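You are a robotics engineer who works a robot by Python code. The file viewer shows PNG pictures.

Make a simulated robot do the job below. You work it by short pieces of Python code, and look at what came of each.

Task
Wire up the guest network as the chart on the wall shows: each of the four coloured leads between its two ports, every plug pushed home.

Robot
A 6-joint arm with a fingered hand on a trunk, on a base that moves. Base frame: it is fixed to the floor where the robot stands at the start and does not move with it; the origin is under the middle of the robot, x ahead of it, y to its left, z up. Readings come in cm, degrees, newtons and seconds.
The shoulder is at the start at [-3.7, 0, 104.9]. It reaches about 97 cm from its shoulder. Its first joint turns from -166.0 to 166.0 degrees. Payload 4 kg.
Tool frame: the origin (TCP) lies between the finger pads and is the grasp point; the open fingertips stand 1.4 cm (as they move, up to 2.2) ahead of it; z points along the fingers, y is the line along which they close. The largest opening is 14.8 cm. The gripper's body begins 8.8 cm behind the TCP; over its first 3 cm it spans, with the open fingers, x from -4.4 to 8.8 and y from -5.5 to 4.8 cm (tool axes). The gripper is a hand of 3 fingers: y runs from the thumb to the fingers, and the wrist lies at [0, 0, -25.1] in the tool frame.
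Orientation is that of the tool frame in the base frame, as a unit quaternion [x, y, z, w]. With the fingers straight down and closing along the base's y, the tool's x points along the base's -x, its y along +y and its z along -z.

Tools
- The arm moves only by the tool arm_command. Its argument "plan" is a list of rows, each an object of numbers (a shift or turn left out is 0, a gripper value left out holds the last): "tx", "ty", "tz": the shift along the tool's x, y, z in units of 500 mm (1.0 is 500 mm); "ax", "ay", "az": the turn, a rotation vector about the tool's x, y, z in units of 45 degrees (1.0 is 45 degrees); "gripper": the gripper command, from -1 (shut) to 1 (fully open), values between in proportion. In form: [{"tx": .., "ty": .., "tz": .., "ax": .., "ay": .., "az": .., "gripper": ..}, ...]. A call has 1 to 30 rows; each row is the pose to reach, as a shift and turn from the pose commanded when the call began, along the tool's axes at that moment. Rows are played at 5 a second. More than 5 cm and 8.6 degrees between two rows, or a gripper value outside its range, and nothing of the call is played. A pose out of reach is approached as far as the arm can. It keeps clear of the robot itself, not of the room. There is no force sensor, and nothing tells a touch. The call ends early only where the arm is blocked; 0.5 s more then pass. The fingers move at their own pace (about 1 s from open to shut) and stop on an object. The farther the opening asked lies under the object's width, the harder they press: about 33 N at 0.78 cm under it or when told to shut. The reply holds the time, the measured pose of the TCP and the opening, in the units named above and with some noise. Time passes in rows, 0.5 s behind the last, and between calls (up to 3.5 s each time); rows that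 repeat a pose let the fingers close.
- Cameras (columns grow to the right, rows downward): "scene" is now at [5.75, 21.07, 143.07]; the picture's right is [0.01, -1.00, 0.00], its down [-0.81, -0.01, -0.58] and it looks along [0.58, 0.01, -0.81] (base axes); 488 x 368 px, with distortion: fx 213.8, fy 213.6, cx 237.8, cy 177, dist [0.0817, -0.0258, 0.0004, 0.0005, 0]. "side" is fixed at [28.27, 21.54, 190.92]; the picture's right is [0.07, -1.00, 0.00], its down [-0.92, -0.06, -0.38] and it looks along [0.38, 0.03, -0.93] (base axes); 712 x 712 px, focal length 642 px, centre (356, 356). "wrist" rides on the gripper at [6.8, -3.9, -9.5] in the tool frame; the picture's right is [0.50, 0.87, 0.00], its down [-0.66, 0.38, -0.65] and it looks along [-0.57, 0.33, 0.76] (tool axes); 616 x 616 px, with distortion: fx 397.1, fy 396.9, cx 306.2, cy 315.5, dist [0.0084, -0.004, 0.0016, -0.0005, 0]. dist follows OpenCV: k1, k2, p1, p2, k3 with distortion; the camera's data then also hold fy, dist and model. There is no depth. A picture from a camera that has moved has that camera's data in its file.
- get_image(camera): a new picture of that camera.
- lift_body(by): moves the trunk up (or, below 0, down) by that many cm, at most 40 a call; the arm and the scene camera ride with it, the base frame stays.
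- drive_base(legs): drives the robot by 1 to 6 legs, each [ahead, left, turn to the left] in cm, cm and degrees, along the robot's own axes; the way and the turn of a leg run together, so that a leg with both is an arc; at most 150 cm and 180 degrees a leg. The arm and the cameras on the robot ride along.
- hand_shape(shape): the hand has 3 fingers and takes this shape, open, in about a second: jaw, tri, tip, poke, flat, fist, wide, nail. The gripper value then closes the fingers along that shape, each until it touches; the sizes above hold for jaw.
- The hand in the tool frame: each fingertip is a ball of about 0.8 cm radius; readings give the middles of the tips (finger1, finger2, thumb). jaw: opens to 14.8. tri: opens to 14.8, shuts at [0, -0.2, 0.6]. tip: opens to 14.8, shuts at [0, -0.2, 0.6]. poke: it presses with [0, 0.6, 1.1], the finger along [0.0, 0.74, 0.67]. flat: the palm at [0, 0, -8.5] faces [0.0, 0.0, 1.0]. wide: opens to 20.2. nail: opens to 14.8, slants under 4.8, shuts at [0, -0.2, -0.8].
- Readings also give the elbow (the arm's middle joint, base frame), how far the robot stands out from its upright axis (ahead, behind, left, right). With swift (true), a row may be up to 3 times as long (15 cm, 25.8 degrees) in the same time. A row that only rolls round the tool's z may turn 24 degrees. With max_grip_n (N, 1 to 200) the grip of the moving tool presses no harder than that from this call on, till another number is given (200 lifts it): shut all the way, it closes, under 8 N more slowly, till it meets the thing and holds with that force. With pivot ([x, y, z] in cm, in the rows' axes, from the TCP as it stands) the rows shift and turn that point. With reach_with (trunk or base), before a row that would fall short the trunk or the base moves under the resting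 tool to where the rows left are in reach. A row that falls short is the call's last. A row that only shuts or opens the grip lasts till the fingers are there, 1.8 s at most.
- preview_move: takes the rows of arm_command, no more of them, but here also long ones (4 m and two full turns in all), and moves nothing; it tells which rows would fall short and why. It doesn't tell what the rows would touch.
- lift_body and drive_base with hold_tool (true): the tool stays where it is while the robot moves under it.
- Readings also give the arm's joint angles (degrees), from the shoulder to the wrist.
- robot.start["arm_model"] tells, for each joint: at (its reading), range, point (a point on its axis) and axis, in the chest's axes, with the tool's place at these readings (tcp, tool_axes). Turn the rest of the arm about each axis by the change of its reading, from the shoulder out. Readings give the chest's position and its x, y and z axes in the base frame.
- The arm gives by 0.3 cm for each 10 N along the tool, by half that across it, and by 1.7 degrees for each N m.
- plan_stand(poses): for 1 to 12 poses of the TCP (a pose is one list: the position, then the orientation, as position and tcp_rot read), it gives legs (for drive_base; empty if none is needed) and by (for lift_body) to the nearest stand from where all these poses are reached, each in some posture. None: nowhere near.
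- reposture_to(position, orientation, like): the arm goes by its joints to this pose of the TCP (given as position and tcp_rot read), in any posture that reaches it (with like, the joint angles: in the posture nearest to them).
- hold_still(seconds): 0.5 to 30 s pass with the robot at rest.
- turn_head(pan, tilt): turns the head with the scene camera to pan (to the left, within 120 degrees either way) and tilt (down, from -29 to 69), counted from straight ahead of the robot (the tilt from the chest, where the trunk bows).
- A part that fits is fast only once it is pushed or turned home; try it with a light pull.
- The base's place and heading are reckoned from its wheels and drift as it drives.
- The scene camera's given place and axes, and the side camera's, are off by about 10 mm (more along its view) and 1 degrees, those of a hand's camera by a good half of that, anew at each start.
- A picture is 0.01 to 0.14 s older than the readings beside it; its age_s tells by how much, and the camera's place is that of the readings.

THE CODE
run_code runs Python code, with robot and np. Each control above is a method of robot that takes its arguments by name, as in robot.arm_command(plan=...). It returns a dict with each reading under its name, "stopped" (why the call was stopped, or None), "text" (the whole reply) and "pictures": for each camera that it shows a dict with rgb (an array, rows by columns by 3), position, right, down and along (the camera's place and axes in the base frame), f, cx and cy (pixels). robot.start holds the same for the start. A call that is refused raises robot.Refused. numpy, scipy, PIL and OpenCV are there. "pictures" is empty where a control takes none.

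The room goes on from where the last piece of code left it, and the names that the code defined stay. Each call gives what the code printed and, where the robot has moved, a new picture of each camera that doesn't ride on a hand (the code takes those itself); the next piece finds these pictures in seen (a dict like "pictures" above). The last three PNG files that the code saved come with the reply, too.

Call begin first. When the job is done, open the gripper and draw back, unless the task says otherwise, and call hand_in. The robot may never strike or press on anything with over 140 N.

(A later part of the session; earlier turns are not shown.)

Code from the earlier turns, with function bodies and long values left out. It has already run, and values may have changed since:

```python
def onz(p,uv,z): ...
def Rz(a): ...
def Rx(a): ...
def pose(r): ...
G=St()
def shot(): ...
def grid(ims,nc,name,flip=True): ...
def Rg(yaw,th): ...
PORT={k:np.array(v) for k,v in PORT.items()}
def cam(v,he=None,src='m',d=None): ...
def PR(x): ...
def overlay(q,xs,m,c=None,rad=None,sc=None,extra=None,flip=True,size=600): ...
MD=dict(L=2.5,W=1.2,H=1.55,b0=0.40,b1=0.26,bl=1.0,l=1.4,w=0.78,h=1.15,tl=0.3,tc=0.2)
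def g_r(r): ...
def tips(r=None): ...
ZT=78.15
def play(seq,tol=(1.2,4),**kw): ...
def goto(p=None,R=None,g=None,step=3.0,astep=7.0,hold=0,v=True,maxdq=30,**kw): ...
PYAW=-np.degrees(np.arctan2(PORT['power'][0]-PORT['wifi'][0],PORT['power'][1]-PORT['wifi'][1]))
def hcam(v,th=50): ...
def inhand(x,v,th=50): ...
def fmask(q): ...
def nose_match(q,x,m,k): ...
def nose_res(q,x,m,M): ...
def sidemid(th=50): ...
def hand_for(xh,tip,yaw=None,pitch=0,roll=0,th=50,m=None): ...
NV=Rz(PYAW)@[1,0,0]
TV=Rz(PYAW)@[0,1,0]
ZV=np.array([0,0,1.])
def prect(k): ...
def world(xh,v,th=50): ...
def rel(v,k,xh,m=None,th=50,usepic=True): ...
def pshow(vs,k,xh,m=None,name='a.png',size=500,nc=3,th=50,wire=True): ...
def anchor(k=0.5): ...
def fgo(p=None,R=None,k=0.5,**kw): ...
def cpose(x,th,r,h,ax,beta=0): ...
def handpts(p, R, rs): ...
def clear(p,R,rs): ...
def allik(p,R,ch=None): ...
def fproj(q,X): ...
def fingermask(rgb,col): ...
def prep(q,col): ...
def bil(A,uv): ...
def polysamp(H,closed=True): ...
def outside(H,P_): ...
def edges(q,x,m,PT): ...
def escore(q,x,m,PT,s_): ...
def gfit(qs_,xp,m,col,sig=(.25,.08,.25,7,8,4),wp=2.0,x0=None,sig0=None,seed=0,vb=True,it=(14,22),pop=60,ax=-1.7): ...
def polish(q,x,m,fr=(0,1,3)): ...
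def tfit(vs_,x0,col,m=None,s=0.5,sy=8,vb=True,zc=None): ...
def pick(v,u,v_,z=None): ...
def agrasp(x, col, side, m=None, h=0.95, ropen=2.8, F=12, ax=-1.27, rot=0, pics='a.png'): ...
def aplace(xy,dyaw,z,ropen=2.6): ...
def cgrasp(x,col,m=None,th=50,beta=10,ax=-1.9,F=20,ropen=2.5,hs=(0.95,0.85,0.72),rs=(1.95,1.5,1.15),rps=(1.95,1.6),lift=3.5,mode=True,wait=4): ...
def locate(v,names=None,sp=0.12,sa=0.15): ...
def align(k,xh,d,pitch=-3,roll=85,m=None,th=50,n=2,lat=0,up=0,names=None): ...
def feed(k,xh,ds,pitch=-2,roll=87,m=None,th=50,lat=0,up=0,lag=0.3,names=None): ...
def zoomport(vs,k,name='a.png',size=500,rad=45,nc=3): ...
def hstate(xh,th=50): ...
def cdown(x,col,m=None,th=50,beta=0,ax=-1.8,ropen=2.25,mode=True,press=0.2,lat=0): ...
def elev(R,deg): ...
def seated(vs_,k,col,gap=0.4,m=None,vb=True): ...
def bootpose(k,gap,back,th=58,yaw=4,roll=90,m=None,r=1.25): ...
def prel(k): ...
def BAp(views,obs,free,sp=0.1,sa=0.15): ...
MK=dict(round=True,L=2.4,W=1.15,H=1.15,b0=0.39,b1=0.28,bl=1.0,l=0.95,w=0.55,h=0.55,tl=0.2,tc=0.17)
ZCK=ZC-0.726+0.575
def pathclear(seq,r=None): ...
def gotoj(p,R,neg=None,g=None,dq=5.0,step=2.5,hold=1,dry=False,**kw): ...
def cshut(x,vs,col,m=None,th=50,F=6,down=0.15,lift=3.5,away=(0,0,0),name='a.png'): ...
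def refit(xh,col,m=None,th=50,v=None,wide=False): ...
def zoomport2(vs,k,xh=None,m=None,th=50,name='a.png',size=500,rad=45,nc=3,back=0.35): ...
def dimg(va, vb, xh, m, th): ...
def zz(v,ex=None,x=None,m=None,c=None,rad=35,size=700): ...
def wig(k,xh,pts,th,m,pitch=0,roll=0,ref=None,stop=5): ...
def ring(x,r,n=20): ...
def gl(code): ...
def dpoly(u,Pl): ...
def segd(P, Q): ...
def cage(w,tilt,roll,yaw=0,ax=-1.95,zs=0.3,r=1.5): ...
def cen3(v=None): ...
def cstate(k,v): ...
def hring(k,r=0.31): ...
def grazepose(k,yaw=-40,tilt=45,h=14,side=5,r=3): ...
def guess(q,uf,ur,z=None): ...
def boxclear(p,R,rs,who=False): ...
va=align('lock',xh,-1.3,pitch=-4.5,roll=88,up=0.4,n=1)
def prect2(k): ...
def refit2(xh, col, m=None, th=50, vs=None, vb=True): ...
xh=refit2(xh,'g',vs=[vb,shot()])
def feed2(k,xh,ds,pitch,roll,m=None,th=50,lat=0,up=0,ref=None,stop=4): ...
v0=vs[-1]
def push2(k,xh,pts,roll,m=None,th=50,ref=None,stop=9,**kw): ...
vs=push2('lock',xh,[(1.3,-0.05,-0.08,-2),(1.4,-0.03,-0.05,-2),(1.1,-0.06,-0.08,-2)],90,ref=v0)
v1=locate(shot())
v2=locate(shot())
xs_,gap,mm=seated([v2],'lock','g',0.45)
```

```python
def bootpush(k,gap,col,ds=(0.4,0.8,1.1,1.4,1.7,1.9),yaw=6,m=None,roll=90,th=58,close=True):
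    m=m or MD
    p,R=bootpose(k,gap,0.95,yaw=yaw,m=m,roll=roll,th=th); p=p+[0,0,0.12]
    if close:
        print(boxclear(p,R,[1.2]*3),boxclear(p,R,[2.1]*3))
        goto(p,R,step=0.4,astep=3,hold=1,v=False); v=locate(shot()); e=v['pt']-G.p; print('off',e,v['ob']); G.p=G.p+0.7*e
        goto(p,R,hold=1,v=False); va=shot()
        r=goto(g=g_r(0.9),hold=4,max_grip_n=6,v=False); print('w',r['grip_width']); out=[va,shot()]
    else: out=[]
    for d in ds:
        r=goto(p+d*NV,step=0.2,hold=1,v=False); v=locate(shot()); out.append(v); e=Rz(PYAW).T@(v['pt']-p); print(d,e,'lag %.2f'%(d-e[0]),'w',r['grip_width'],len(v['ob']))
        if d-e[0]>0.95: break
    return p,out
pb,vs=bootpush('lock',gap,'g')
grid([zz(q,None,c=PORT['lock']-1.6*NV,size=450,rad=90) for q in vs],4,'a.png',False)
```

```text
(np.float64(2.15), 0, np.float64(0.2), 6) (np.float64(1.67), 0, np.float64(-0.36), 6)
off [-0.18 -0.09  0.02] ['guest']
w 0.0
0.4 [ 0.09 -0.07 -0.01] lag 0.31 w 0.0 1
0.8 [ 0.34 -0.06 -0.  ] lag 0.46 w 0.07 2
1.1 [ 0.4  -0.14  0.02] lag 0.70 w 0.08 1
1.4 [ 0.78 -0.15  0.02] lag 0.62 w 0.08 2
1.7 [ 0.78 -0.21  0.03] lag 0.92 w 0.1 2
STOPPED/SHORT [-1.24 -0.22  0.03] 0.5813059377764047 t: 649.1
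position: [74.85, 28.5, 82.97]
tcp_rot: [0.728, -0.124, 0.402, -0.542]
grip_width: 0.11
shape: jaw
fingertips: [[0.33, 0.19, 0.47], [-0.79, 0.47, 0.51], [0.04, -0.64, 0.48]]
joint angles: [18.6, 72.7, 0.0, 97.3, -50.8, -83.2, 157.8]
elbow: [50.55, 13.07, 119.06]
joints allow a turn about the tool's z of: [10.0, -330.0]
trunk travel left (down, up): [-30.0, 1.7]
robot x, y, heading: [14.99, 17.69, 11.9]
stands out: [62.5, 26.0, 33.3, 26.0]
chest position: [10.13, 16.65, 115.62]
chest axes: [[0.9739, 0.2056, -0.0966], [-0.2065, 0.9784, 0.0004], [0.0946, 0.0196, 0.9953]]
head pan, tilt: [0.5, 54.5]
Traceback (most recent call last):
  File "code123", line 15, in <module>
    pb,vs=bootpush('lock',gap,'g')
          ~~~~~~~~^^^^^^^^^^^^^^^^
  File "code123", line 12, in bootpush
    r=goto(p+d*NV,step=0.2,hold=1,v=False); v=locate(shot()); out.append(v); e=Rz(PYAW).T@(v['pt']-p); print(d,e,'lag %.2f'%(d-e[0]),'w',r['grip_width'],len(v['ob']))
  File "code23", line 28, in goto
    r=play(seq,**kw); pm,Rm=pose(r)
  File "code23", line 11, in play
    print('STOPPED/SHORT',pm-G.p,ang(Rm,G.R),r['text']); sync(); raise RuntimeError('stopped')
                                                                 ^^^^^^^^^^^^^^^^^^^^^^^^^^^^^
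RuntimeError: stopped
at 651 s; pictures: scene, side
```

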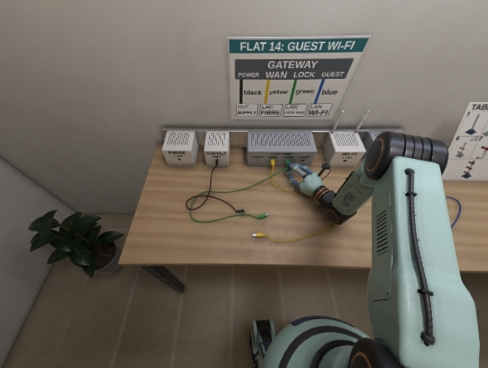

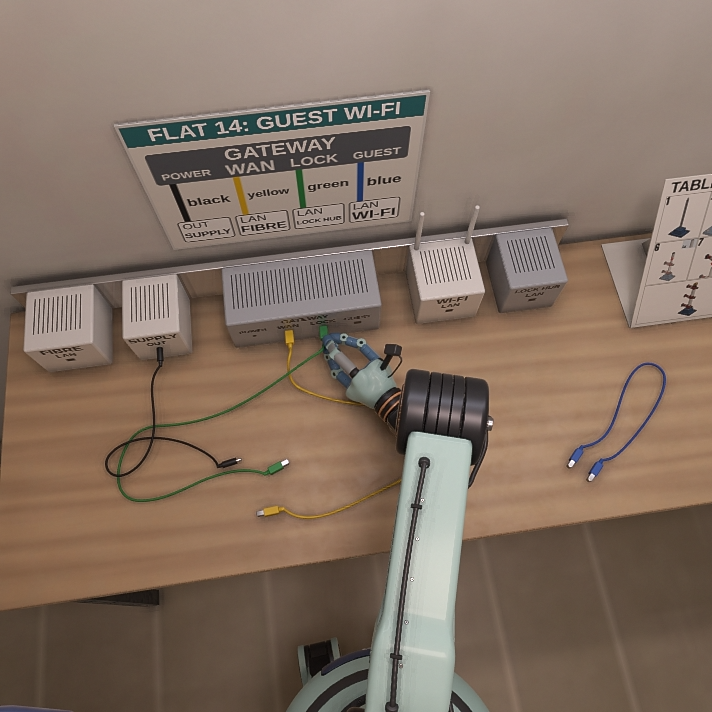

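```python
print(G.p,pose(G.last)[0])
r=robot.hold_still(seconds=0.5); print(pose(r)[0])
```

```text
[79.18 12.03 82.97] [79.18 12.03 82.97]
[79.18 12.03 82.97]
at 651 s; pictures: scene, side
```

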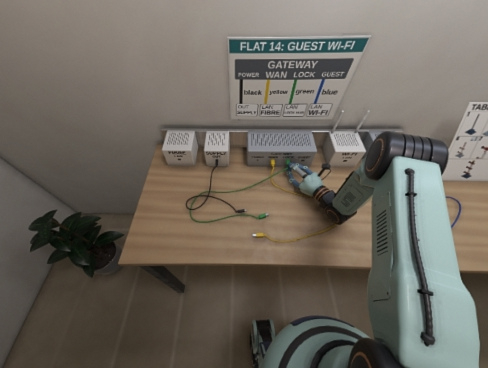

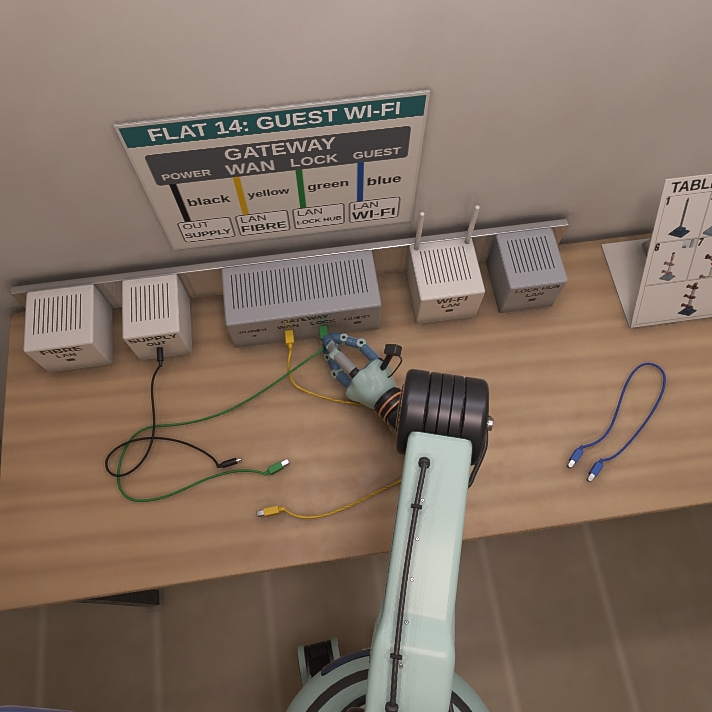

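```python
p,R=bootpose('lock',gap,0.95,yaw=6); p=p+[0,0,0.12]; G.p=p+1.9*NV; G.R=R
def bootleave(k,col,p,m=None):
    r=goto(p+0.55*NV,step=0.4,hold=1,v=False); print('unload',Rz(PYAW).T@(pose(r)[0]-G.p))
    goto(G.p+[0,0,0.05],elev(G.R,4),g=g_r(2.0),hold=2,v=False); v1=locate(shot())
    goto(G.p-1.0*NV-0.7*TV+[0,0,0.1],step=0.4,v=False); goto(G.p-1.5*NV-2.2*TV+[0,0,0.5],elev(G.R,5),step=0.6,v=False)
    fgo(G.p-0.5*NV-1.0*TV+[0,0,2.5],elev(G.R,8),g=g_r(3.5),step=1,hold=2,v=False); v2=locate(shot())
    for q in (v1,v2): xs_,gap_,mm=seated([q],k,col,0.1,m)
    xs_,gap_,mm=seated([v1,v2],k,col,0.1,m)
    grid([zz(v1,None,c=PORT[k]-1.2*NV,size=500,rad=70),zz(v2,None,c=PORT[k]-1.2*NV,size=500,rad=60),zz(v2,None,xs_,mm,c=PORT[k]-1.2*NV,size=500,rad=60)],3,'a.png',False)
    return gap_
bootleave('lock','g',p)
```

```text
unload [-0.19 -0.05  0.05]
lock gap 0.06 off [-0.02  0.1 ] ang [-2.82  0.96 90.53]
lock gap 0.04 off [ 0.04 -0.  ] ang [-2.33 -0.88 89.4 ]
lock gap 0.06 off [-0.01  0.09] ang [-2.43  0.39 90.6 ]
at 657 s; pictures: scene, side, a.png
```

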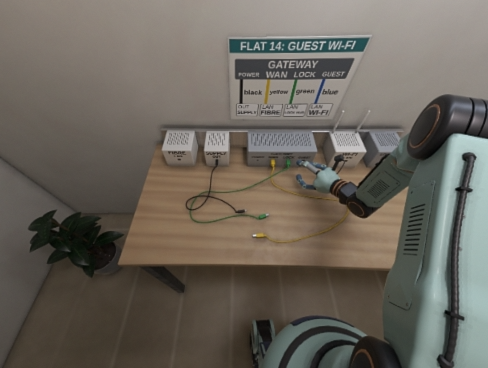

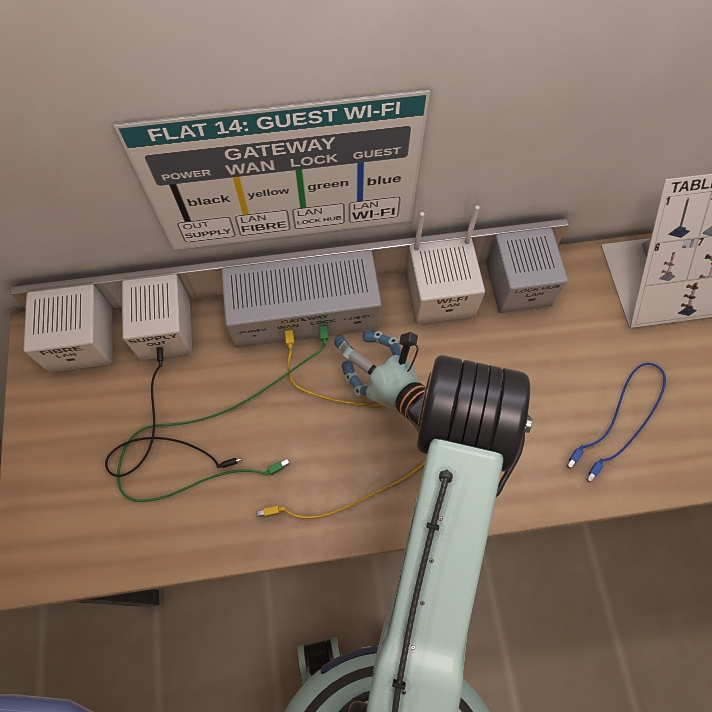

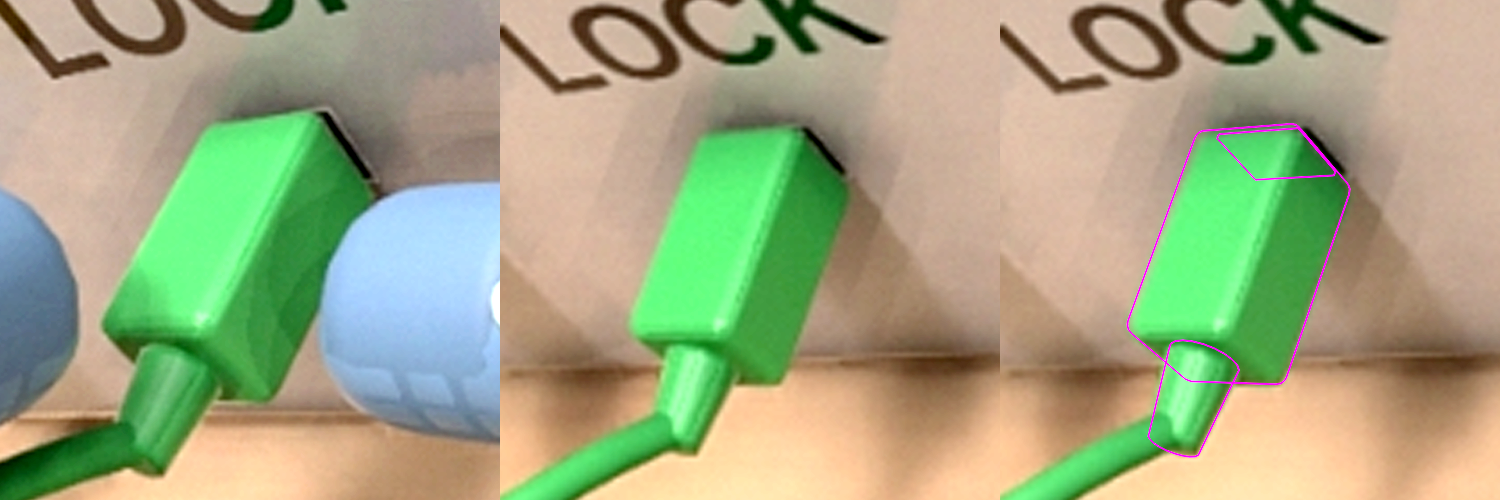

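```python
fgo(G.p+[-4,0,7],step=2,v=False)
fgo((64,18,93),Rg(0,50),step=2.5,astep=6,v=False)
fgo((63,36,90),Rg(-50,40),g=g_r(8),step=2.5,astep=6,hold=2); va=shot()
grid([va],1,'a.png',False)
```

```text
[[ 25.6   45.4    0.   122.5  -59.6  -66.5  160.8 ]
 [ 24.51  43.27   0.   124.34 -58.38 -63.58 155.64]
 [ 23.18  41.43   0.   126.33 -56.43 -61.02 149.76]
 [ 21.67  39.64   0.   128.31 -53.95 -58.52 143.64]
 [ 19.96  37.91   0.   130.28 -50.91 -56.13 137.23]
 [ 18.07  36.27   0.   132.2  -47.26 -53.9  130.5 ]
 [ 15.97  34.75   0.   134.07 -42.98 -51.88 123.4 ]
 [ 13.66  33.36   0.   135.88 -38.06 -50.14 115.94]
 [ 11.14  32.13   0.   137.59 -32.51 -48.73 108.12]
 [  8.41  31.08   0.   139.2  -26.4  -47.74  99.99]
 [  5.49  30.25   0.   140.69 -19.81 -47.22  91.65]
 [  2.38  29.65   0.   142.04 -12.9  -47.21  83.23]
 [ -0.9   29.31   0.   143.24  -5.81 -47.72  74.89]
 [ -4.32  29.23   0.   144.26   1.26 -48.75  66.77]
 [ -7.86  29.43   0.   145.11   8.18 -50.26  59.02]]
Traceback (most recent call last):
  File "code126", line 3, in <module>
    fgo((64,18,93),Rg(0,50),step=2.5,astep=6,v=False)
    ~~~^^^^^^^^^^^^^^^^^^^^^^^^^^^^^^^^^^^^^^^^^^^^^^
  File "code37", line 9, in fgo
    r=goto(p,R,**kw); anchor(k); return r
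  File "code23", line 26, in goto
    print(qq); raise RuntimeError('path not ok %s %.1f'%(ok,mx))
               ^^^^^^^^^^^^^^^^^^^^^^^^^^^^^^^^^^^^^^^^^^^^^^^^^
RuntimeError: path not ok False 8.4
at 658 s; pictures: scene, side
```

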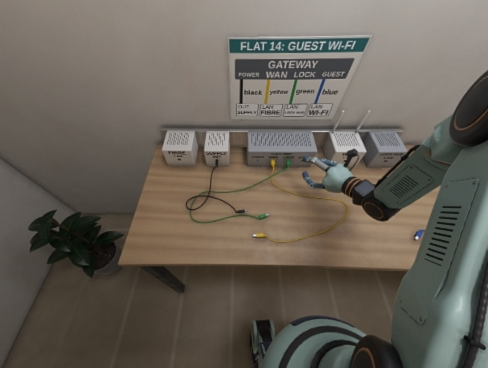

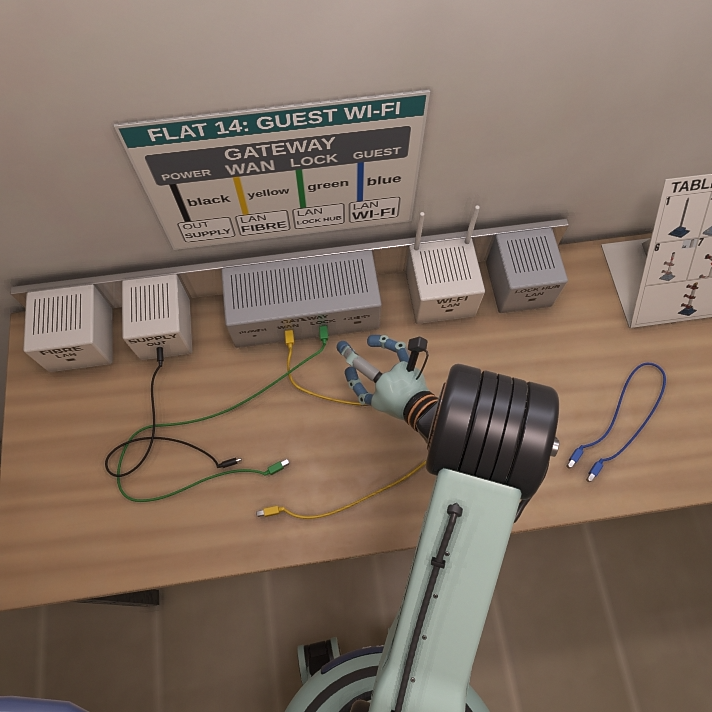

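```python
fgo((72,20,93),Rg(0,50),step=2.5,astep=6,v=False)
fgo((63,36,88),Rg(-55,40),g=g_r(8),step=2.5,astep=6,hold=2); va=shot()
grid([va],1,'a.png',False)
```

```text
at [63.11 36.14 87.75] err [ 0.11  0.14 -0.25] ang 0.16 w 14.23 q [-43.3, 47.1, 0.0, 100.9, 121.2, -53.5, 25.3]
at 664 s; pictures: scene, side, a.png
```

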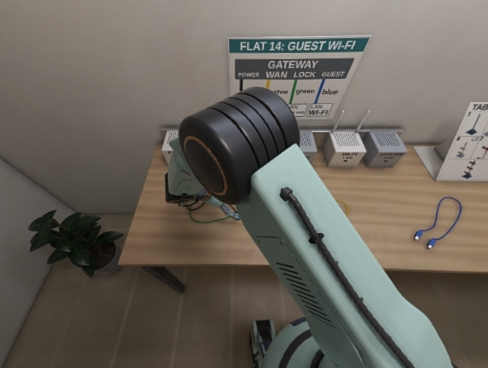

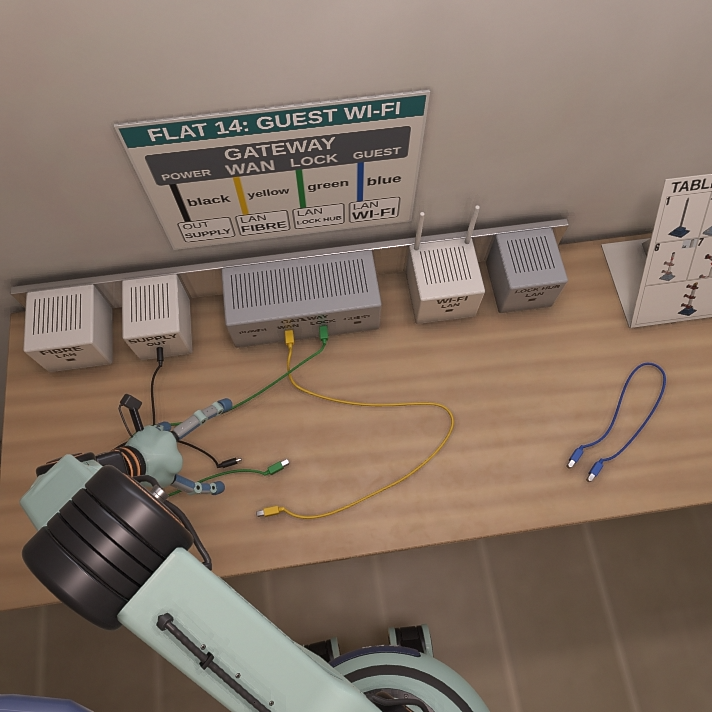

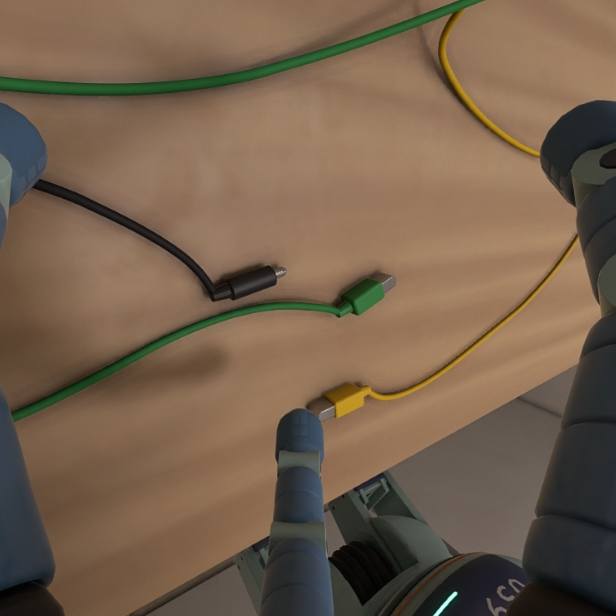

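```python
qa=cam(va)
k1=tfit([va],guess(qa,(273,275),(231,288),ZCK+0.1),'k',MK,s=0.5); g2=tfit([va],guess(qa,(380,287),(350,304)),'g',s=0.5); y0=tfit([va],guess(qa,(333,405),(362,395)),'y',s=0.5)
gc=np.array([onz(qa,u,78.3) for u in [(338,312),(300,307),(265,308),(220,318),(170,338),(100,375),(20,415)]]); print(gc); print((gc-k1[:3])@PR(k1))
kc=np.array([onz(qa,u,78.3) for u in [(213,293),(195,267),(160,241),(110,214),(50,188)]]); print((kc-k1[:3])@PR(k1))
```

```text
gfit [ 61.15  31.97  78.56 -81.22   0.     0.  ] tip [61.29 31.03 78.56] score 205.2
gfit [ 59.07  24.13  78.71 -70.25   0.     0.  ] tip [59.52 22.86 78.71] score 248.4
gfit [51.31 28.12 78.71 91.82  0.    0.  ] tip [51.27 29.47 78.71] score 207.8
[[57.8  27.04 78.3 ]
 [58.78 29.96 78.3 ]
 [59.23 32.33 78.3 ]
 [59.25 35.06 78.3 ]
 [58.82 37.77 78.3 ]
 [57.85 41.14 78.3 ]
 [57.01 44.41 78.3 ]]
[[  4.36  -4.06  -0.26]
 [  1.62  -2.65  -0.26]
 [ -0.65  -1.84  -0.26]
 [ -3.34  -1.4   -0.26]
 [ -6.09  -1.42  -0.26]
 [ -9.57  -1.86  -0.26]
 [-12.93  -2.19  -0.26]]
[[-3.35  0.05 -0.26]
 [-3.88  1.65 -0.26]
 [-5.11  3.31 -0.26]
 [-6.76  4.96 -0.26]
 [-8.52  6.39 -0.26]]
at 664 s; pictures: none, as the robot has not moved
```

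```python
def thumbpush(path,R,r=3.5,h=0.85,name='a.png'):
    tp=np.array([0,-r,0.6]); P_=lambda xy,h_:np.r_[xy,ZT+h_]-R@tp
    print(boxclear(P_(path[0],h),R,[r]*3),np.round(handpts(P_(path[0],h),R,[r]*3)[[0,4,5,6,8]],1))
    fgo(P_(path[0],h+3),R,g=g_r(r),step=1.5,astep=5,hold=2,v=False); goto(P_(path[0],h+0.5),step=0.6,hold=1,v=False); anchor(0.7); goto(P_(path[0],h),step=0.3,v=False); out=[shot()]; print(tips()[2])
    for xy in path[1:]: goto(P_(xy,h),step=0.4,v=False); print(tips()[2])
    out.append(shot()); goto(G.p+[0.3,0,4],step=1,v=False); out.append(shot()); grid(out,3,name,False); return out
vs=thumbpush([(61.0,28.7),(55.6,29.7)],Rz(-60)@Rx(20)@Rg(0,30))
```

```text
(np.float64(20.79), 48, np.float64(-2.09), 4) [[60.  22.9 80.5  1. ]
 [56.  25.9 77.   1. ]
 [54.  26.4 77.6  1. ]
 [51.9 27.2 79.4  1.1]
 [60.9 28.7 79.1  1. ]]
[60.68 28.74 79.91]
[55.99 29.82 79.73]
at 674 s; pictures: scene, side, a.png
```

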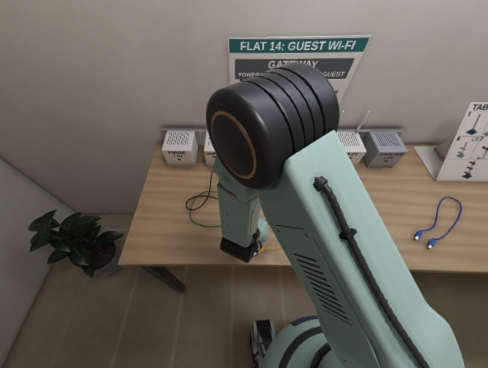

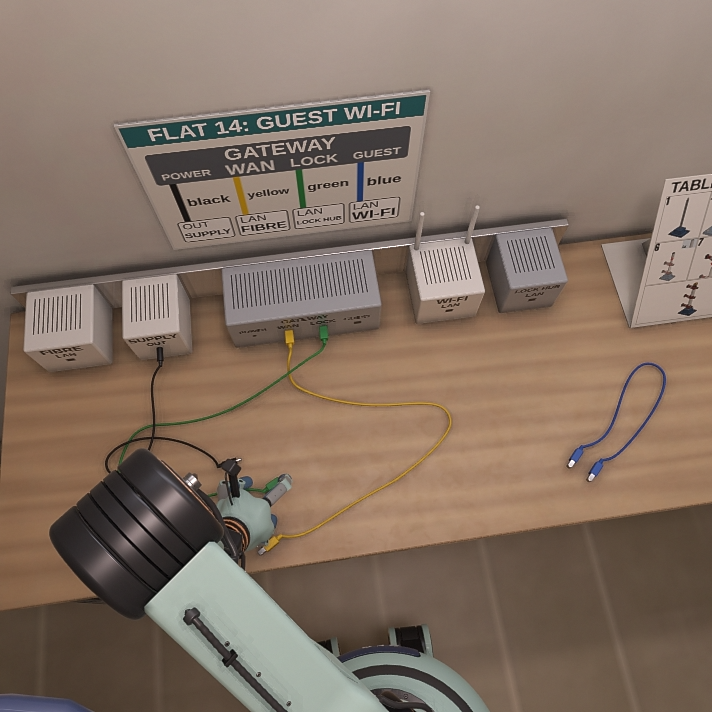

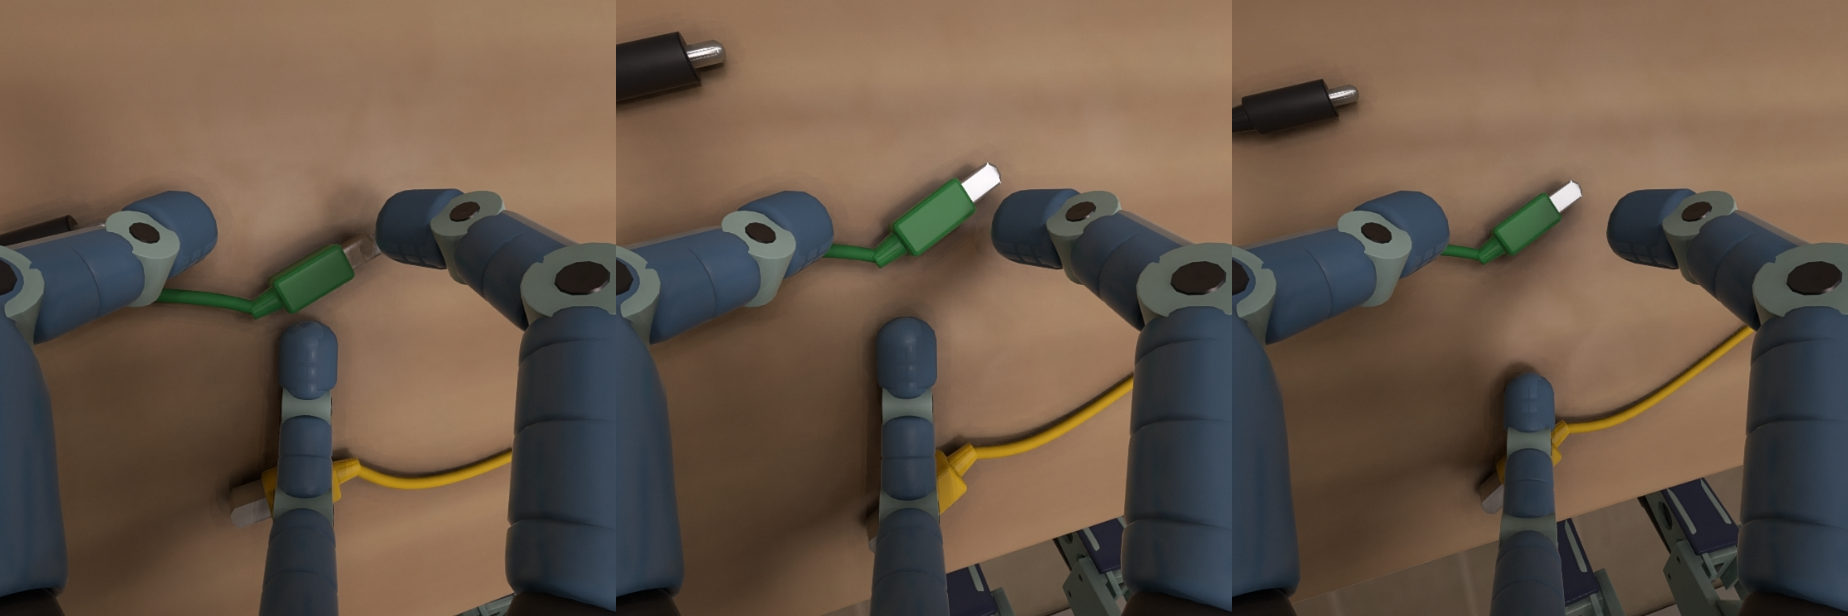

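```python
fgo(G.p+[1,0,4],step=1.5,v=False); fgo((58,33,89),Rg(-55,40),g=g_r(8),step=2,astep=6,hold=2); va=shot(); grid([va],1,'a.png',False)
```

```text
at [57.86 33.18 88.74] err [-0.14  0.18 -0.26] ang 0.39 w 14.32 q [-45.1, 41.4, 0.0, 113.7, 117.1, -50.7, 34.0]
at 677 s; pictures: scene, side, a.png
```

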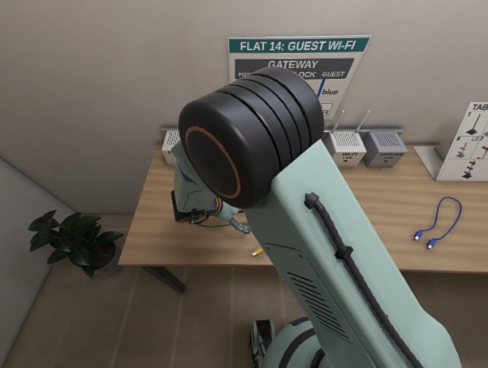

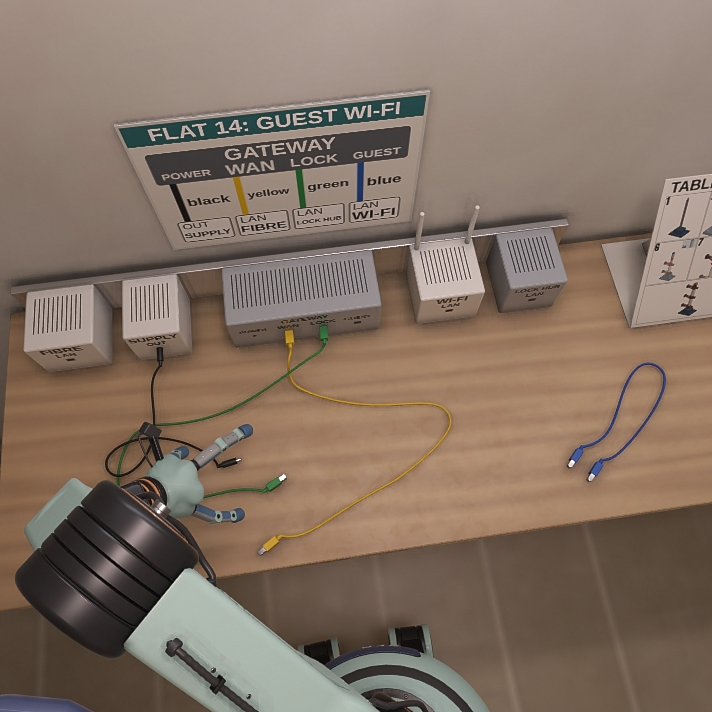

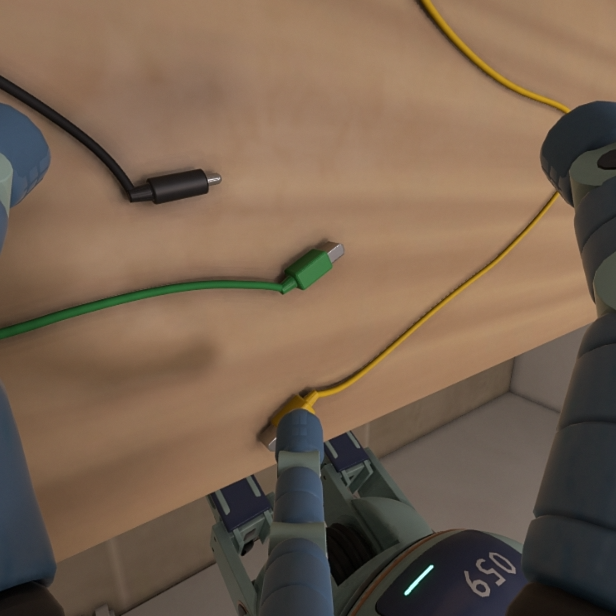

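```python
_play0=play
def play(seq,tol=(1.45,4),lowok=-0.7,**kw):
    g=G.g
    for p_,R_,g_ in seq:
        if g_ is not None: g=g_
        r_=max(1.2,(g+1)/2*7.4+0.8); b=boxclear(np.array(p_,float),R_,[r_]*3)
        if b[0]<-0.6 or b[2]<lowok: raise RuntimeError('gate: %s at %s'%(b,np.round(p_,1)))
    return _play0(seq,tol=tol,**kw)
qa=cam(va)
k1=tfit([va],guess(qa,(205,181),(152,189),ZCK+0.1),'k',MK,s=0.5); g2=tfit([va],guess(qa,(326,258),(296,278)),'g',s=0.5)
fgo(G.p+[2,0,-2],g=g_r(2.25),hold=1,v=False)
x,vs=cdown(k1,'k',MK,th=57,ax=-1.72,ropen=2.1,press=0.25)
x=tfit([vs[-1]],x,'k',MK,s=0.3); print(((tips()-x[:3])@PR(x)).ravel())
grid([overlay(cam(v),x,MK,size=600,rad=130,flip=False) for v in vs],2,'a.png',False)
```

```text
gfit [ 61.14  31.93  78.56 -81.53   0.     0.  ] tip [61.28 30.99 78.56] score 277.9
gfit [ 56.44  24.83  78.71 -63.75   0.     0.  ] tip [57.03 23.62 78.71] score 284.7
at [60.67 35.76 85.32] err [0.07 0.15 0.03] ang 0.23 w 2.64 q [-45.5, 64.5, 0.0, 77.4, 134.3, -82.3, 35.1]
gfit [ 61.16  32.02  78.56 -81.19   0.     0.  ] tip [61.31 31.08 78.56] score 246.7
down [ 0.04 -0.1   0.07] [ 0.05 -0.09  2.79 -1.67 -1.84  0.2  -1.76  1.72  0.23]
gfit [ 61.22  31.99  78.56 -81.32   0.     0.  ] tip [61.37 31.05 78.56] score 238.4
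[ 0.02 -0.15  2.79 -1.7  -1.9   0.2  -1.8   1.66  0.23]
at 684 s; pictures: scene, side, a.png
```

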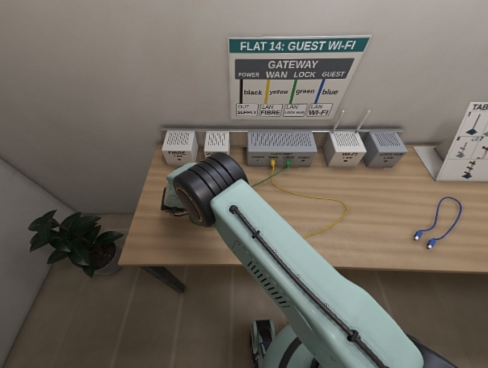

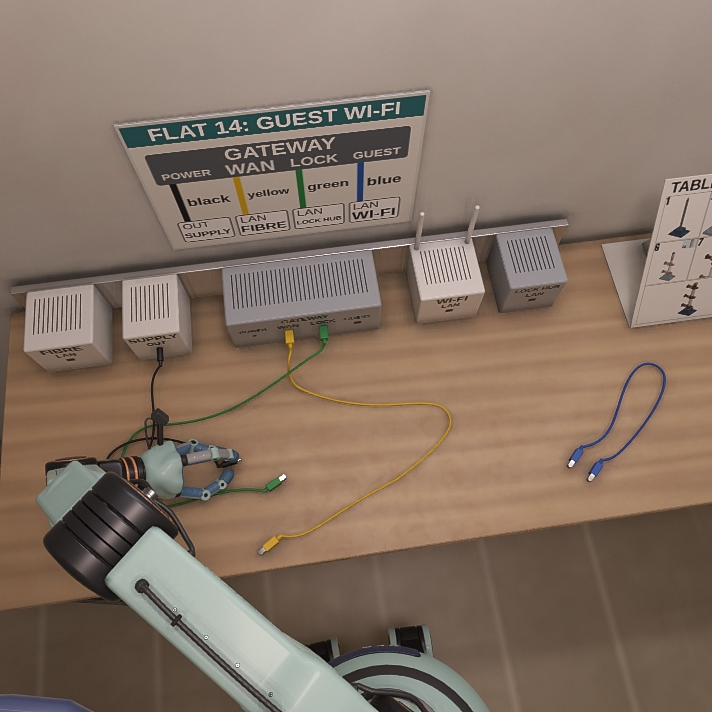

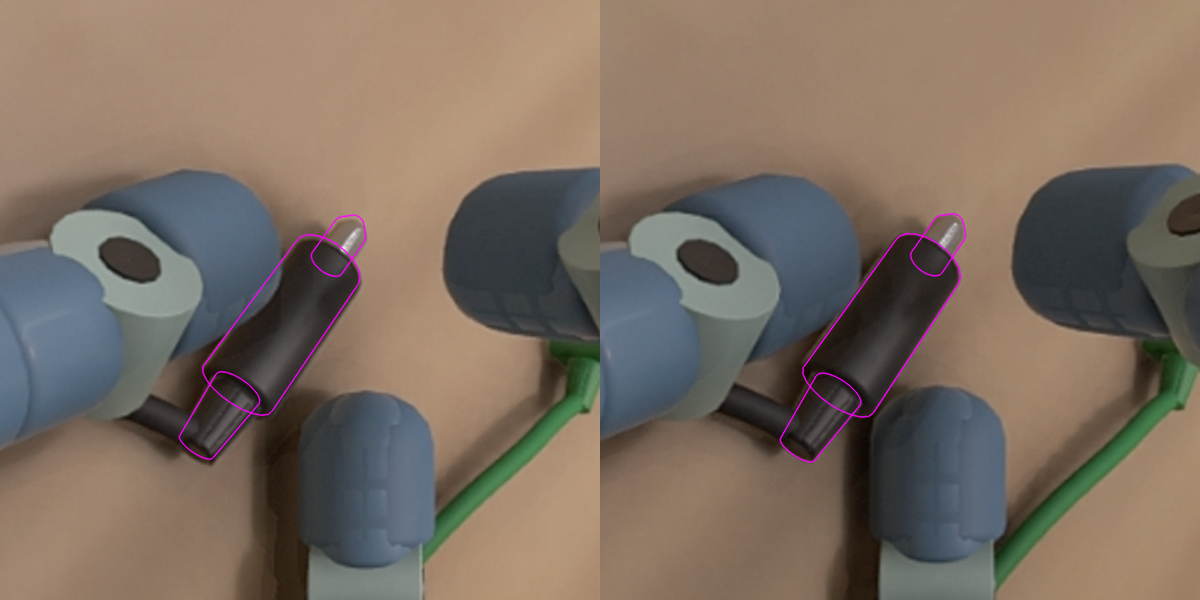

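```python
r=goto(G.p-[0,0,0.1],g=g_r(1.2),hold=8,max_grip_n=8,v=False); print(r['grip_width'],r['fingertips'],np.linalg.norm(np.array(r['fingertips'])[:,:2],axis=1)); print(((tips()-x[:3])@PR(x)).ravel()); v1=shot()
r=goto(G.p+[0,0,0.9],step=0.2,hold=3,v=False); print(r['grip_width'],r['fingertips'],np.linalg.norm(np.array(r['fingertips'])[:,:2],axis=1)); v2=shot()
x0=inhand(x,v1,57); x0[0]+=0.1; x0[5]=0
xh=gfit([hcam(v2,57)],x0,MK,'k',sig=(.25,.08,.25,5,8,0)); print(hstate(xh,57))
grid([overlay(hcam(v,57),xh,m,size=500,rad=85,flip=False) for v,m in ((v1,None),(v2,None),(v2,MK))],3,'a.png',False)
```

```text
1.08 [[0.38, 0.21, 0.12], [-0.87, 0.67, 0.43], [0.01, -1.26, 0.61]] [0.43 1.1  1.26]
[-1.36 -0.13  1.63 -1.56 -1.15  0.74 -1.52  0.96  0.48]
0.78 [[0.94, 0.47, 0.59], [-1.03, 0.37, 0.46], [0.03, -0.96, 0.49]] [1.05 1.09 0.96]
gfit [  1.67  -0.24  -1.61 -10.37  -0.76   0.  ] tip [ 2.6  -0.41 -1.63] score 0.5
[-0.67  0.19  2.16 -1.54 -0.88  0.75 -1.69  0.8   0.94]
at 688 s; pictures: scene, side, a.png
```

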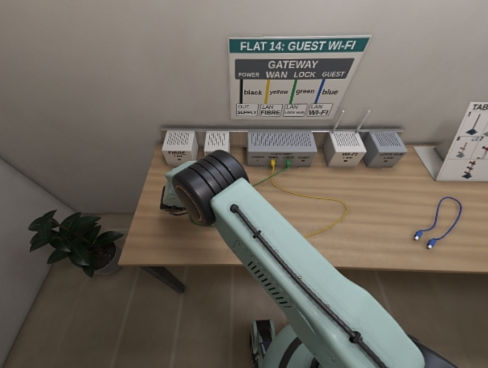

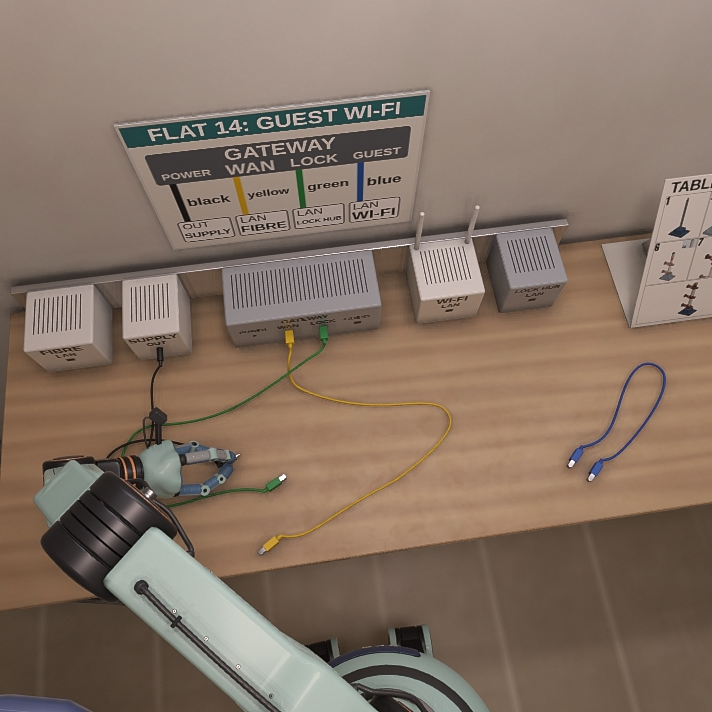

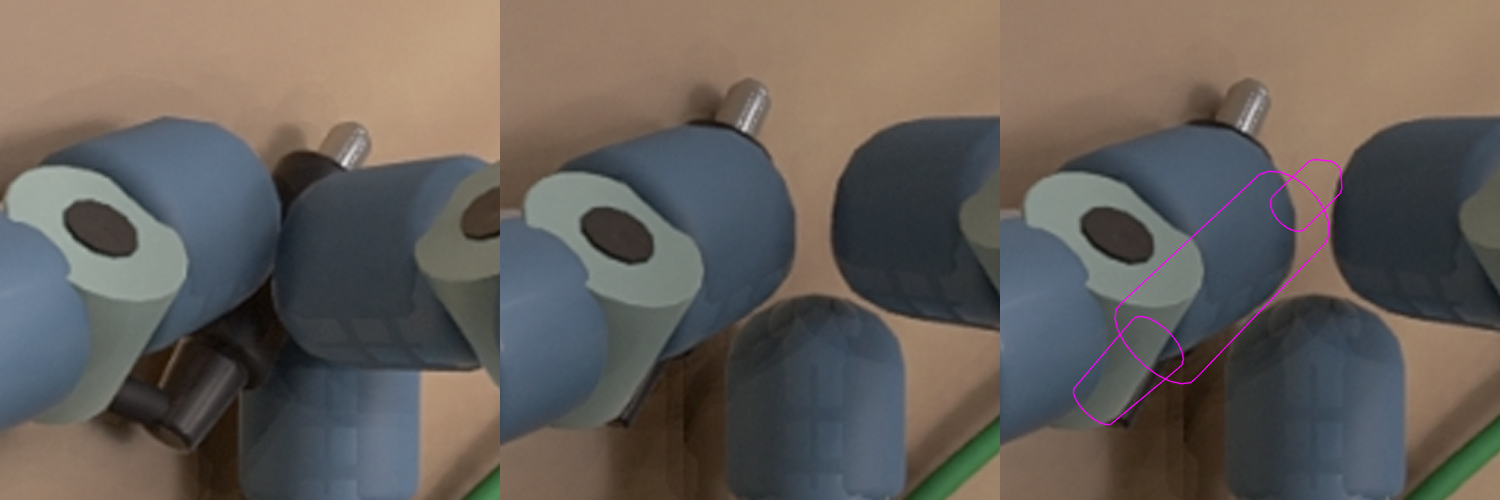

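```python
fgo(G.p+[0,0,2.2],g=g_r(3.2),hold=2,v=False); v=shot(); x=tfit([v],x,'k',MK,s=0.8)
x,vs=cdown(x,'k',MK,th=57,ax=-1.85,ropen=2.0,press=0.3)
x=tfit([vs[-1]],x,'k',MK,s=0.3); print(((tips()-x[:3])@PR(x)).ravel())
xh=cshut(x,vs[-1:],'k',MK,th=57)
```

```text
gfit [ 61.83  31.98  78.56 -69.35   0.     0.  ] tip [62.16 31.09 78.56] score 244.1
gfit [ 61.76  32.02  78.56 -70.94   0.     0.  ] tip [62.07 31.12 78.56] score 147.5
down [-0.09  0.05  0.14] [-0.35 -0.04  2.65 -1.94 -1.72  0.4  -2.08  1.59  0.24]
gfit [ 61.92  32.19  78.56 -69.31   0.     0.  ] tip [62.26 31.3  78.56] score 220.5
[-0.24 -0.24  2.65 -1.88 -1.87  0.4  -1.92  1.44  0.24]
shut 0.98 [-0.09  0.01 -0.13] [-1.13 -0.22  1.32 -1.73 -1.66  0.35 -1.7   0.8   0.2 ]
gfit [ 1.8   0.05 -0.86 -1.63 -4.32  0.  ] tip [ 2.75  0.03 -0.93] score 152.5
1.02 [-1.12 -0.03  1.08 -1.63 -1.26 -0.05 -1.64  1.04 -0.09]
at 696 s; pictures: scene, side, a.png
```

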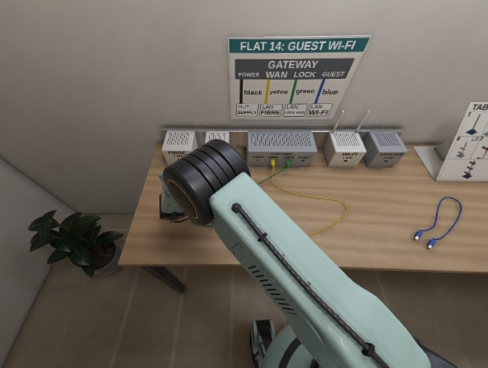

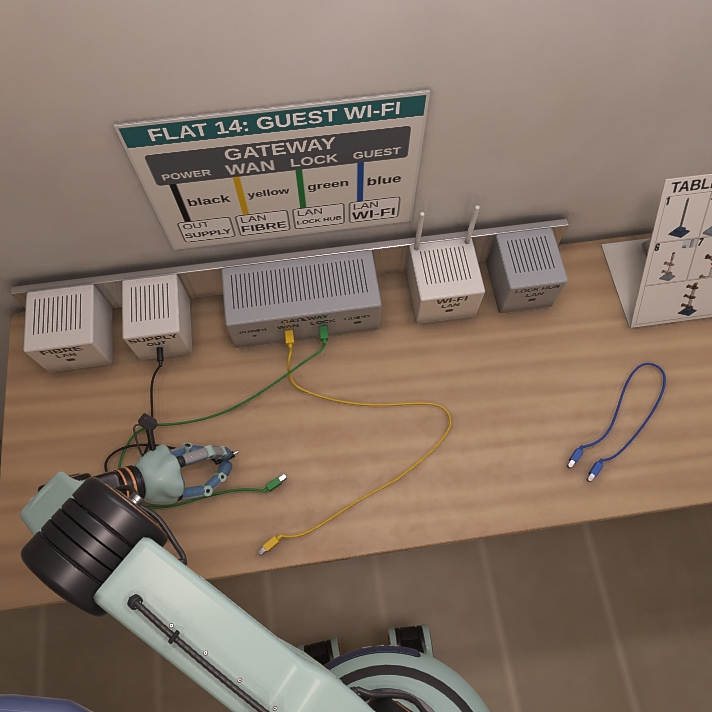

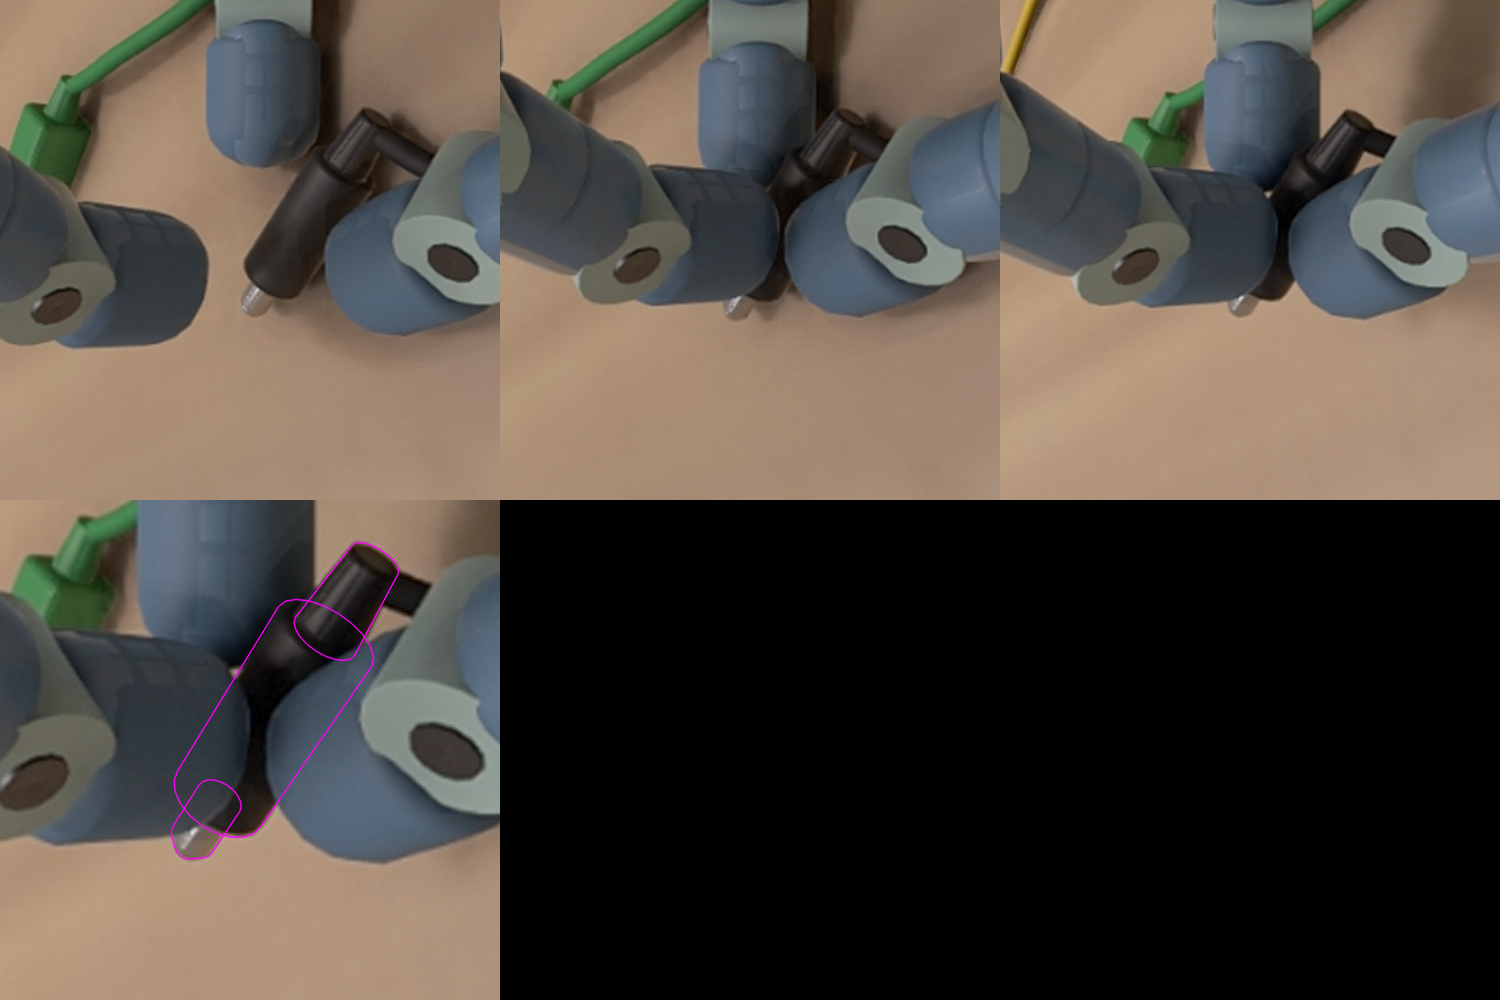

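```python
fgo((66,34,86),Rg(-55,57),step=1.5,astep=4,v=False)
p,R=hand_for(xh,PORT['power']-5*NV+[0,0,1.5],pitch=0,roll=0,th=57,m=MK); fgo(p,R,step=1.2,astep=4,hold=1)
xh,v=refit(xh,'k',MK,57,wide=True); print(hstate(xh,57)); xh=refit2(xh,'k',MK,57); print(hstate(xh,57))
va=align('power',xh,-1.0,pitch=0,roll=0,m=MK,th=57,n=3)
xh2=refit2(xh,'k',MK,57,vs=[va,shot()]); print(hstate(xh2,57))
grid([overlay(cam(q),world(xh2,q,57),m,c=PORT['power']-2*NV,size=600,rad=110,flip=False) for q,m in ((va,None),(va,MK))],2,'a.png',False)
```

```text
at [75.18 25.71 84.9 ] err [ 0.05 -0.12 -0.12] ang 0.40 w 1.02 q [-16.9, 53.4, 0.0, 120.8, 16.8, -61.6, 58.1]
gfit [ 1.82 -0.01 -0.97 -3.2  -5.18  0.  ] tip [ 2.77 -0.07 -1.06] score 107.2
[-1.17  0.01  1.18 -1.63 -1.33 -0.14 -1.7   1.06 -0.  ]
gfit [ 1.94 -0.09 -1.14 -1.57 -3.86  0.  ] tip [ 2.89 -0.11 -1.2 ] score 102.0
[-1.27  0.11  1.36 -1.8  -1.21  0.06 -1.8   1.18  0.19]
rel [-0.93  0.02  0.04] [0.34 0.12 0.19] ['power'] [-0.05 -0.02 -0.04] meas-cmd [0.12 0.02 0.08]
rel [-0.99  0.01 -0.04] [-0.13  0.13  0.17] ['power'] [ 0.05 -0.07  0.12] meas-cmd [-0.04  0.08 -0.16]
rel [-1.03  0.02 -0.07] [-0.2  -0.27 -0.09] ['power'] [ 0.07 -0.05  0.12] meas-cmd [-0.09  0.08 -0.18]
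gfit [ 2.03 -0.12 -1.19  0.27 -3.84  0.  ] tip [ 2.98 -0.11 -1.26] score 78.6
[-1.36  0.18  1.41 -1.87 -1.15  0.19 -1.9   1.16  0.31]
at 705 s; pictures: scene, side, a.png
```

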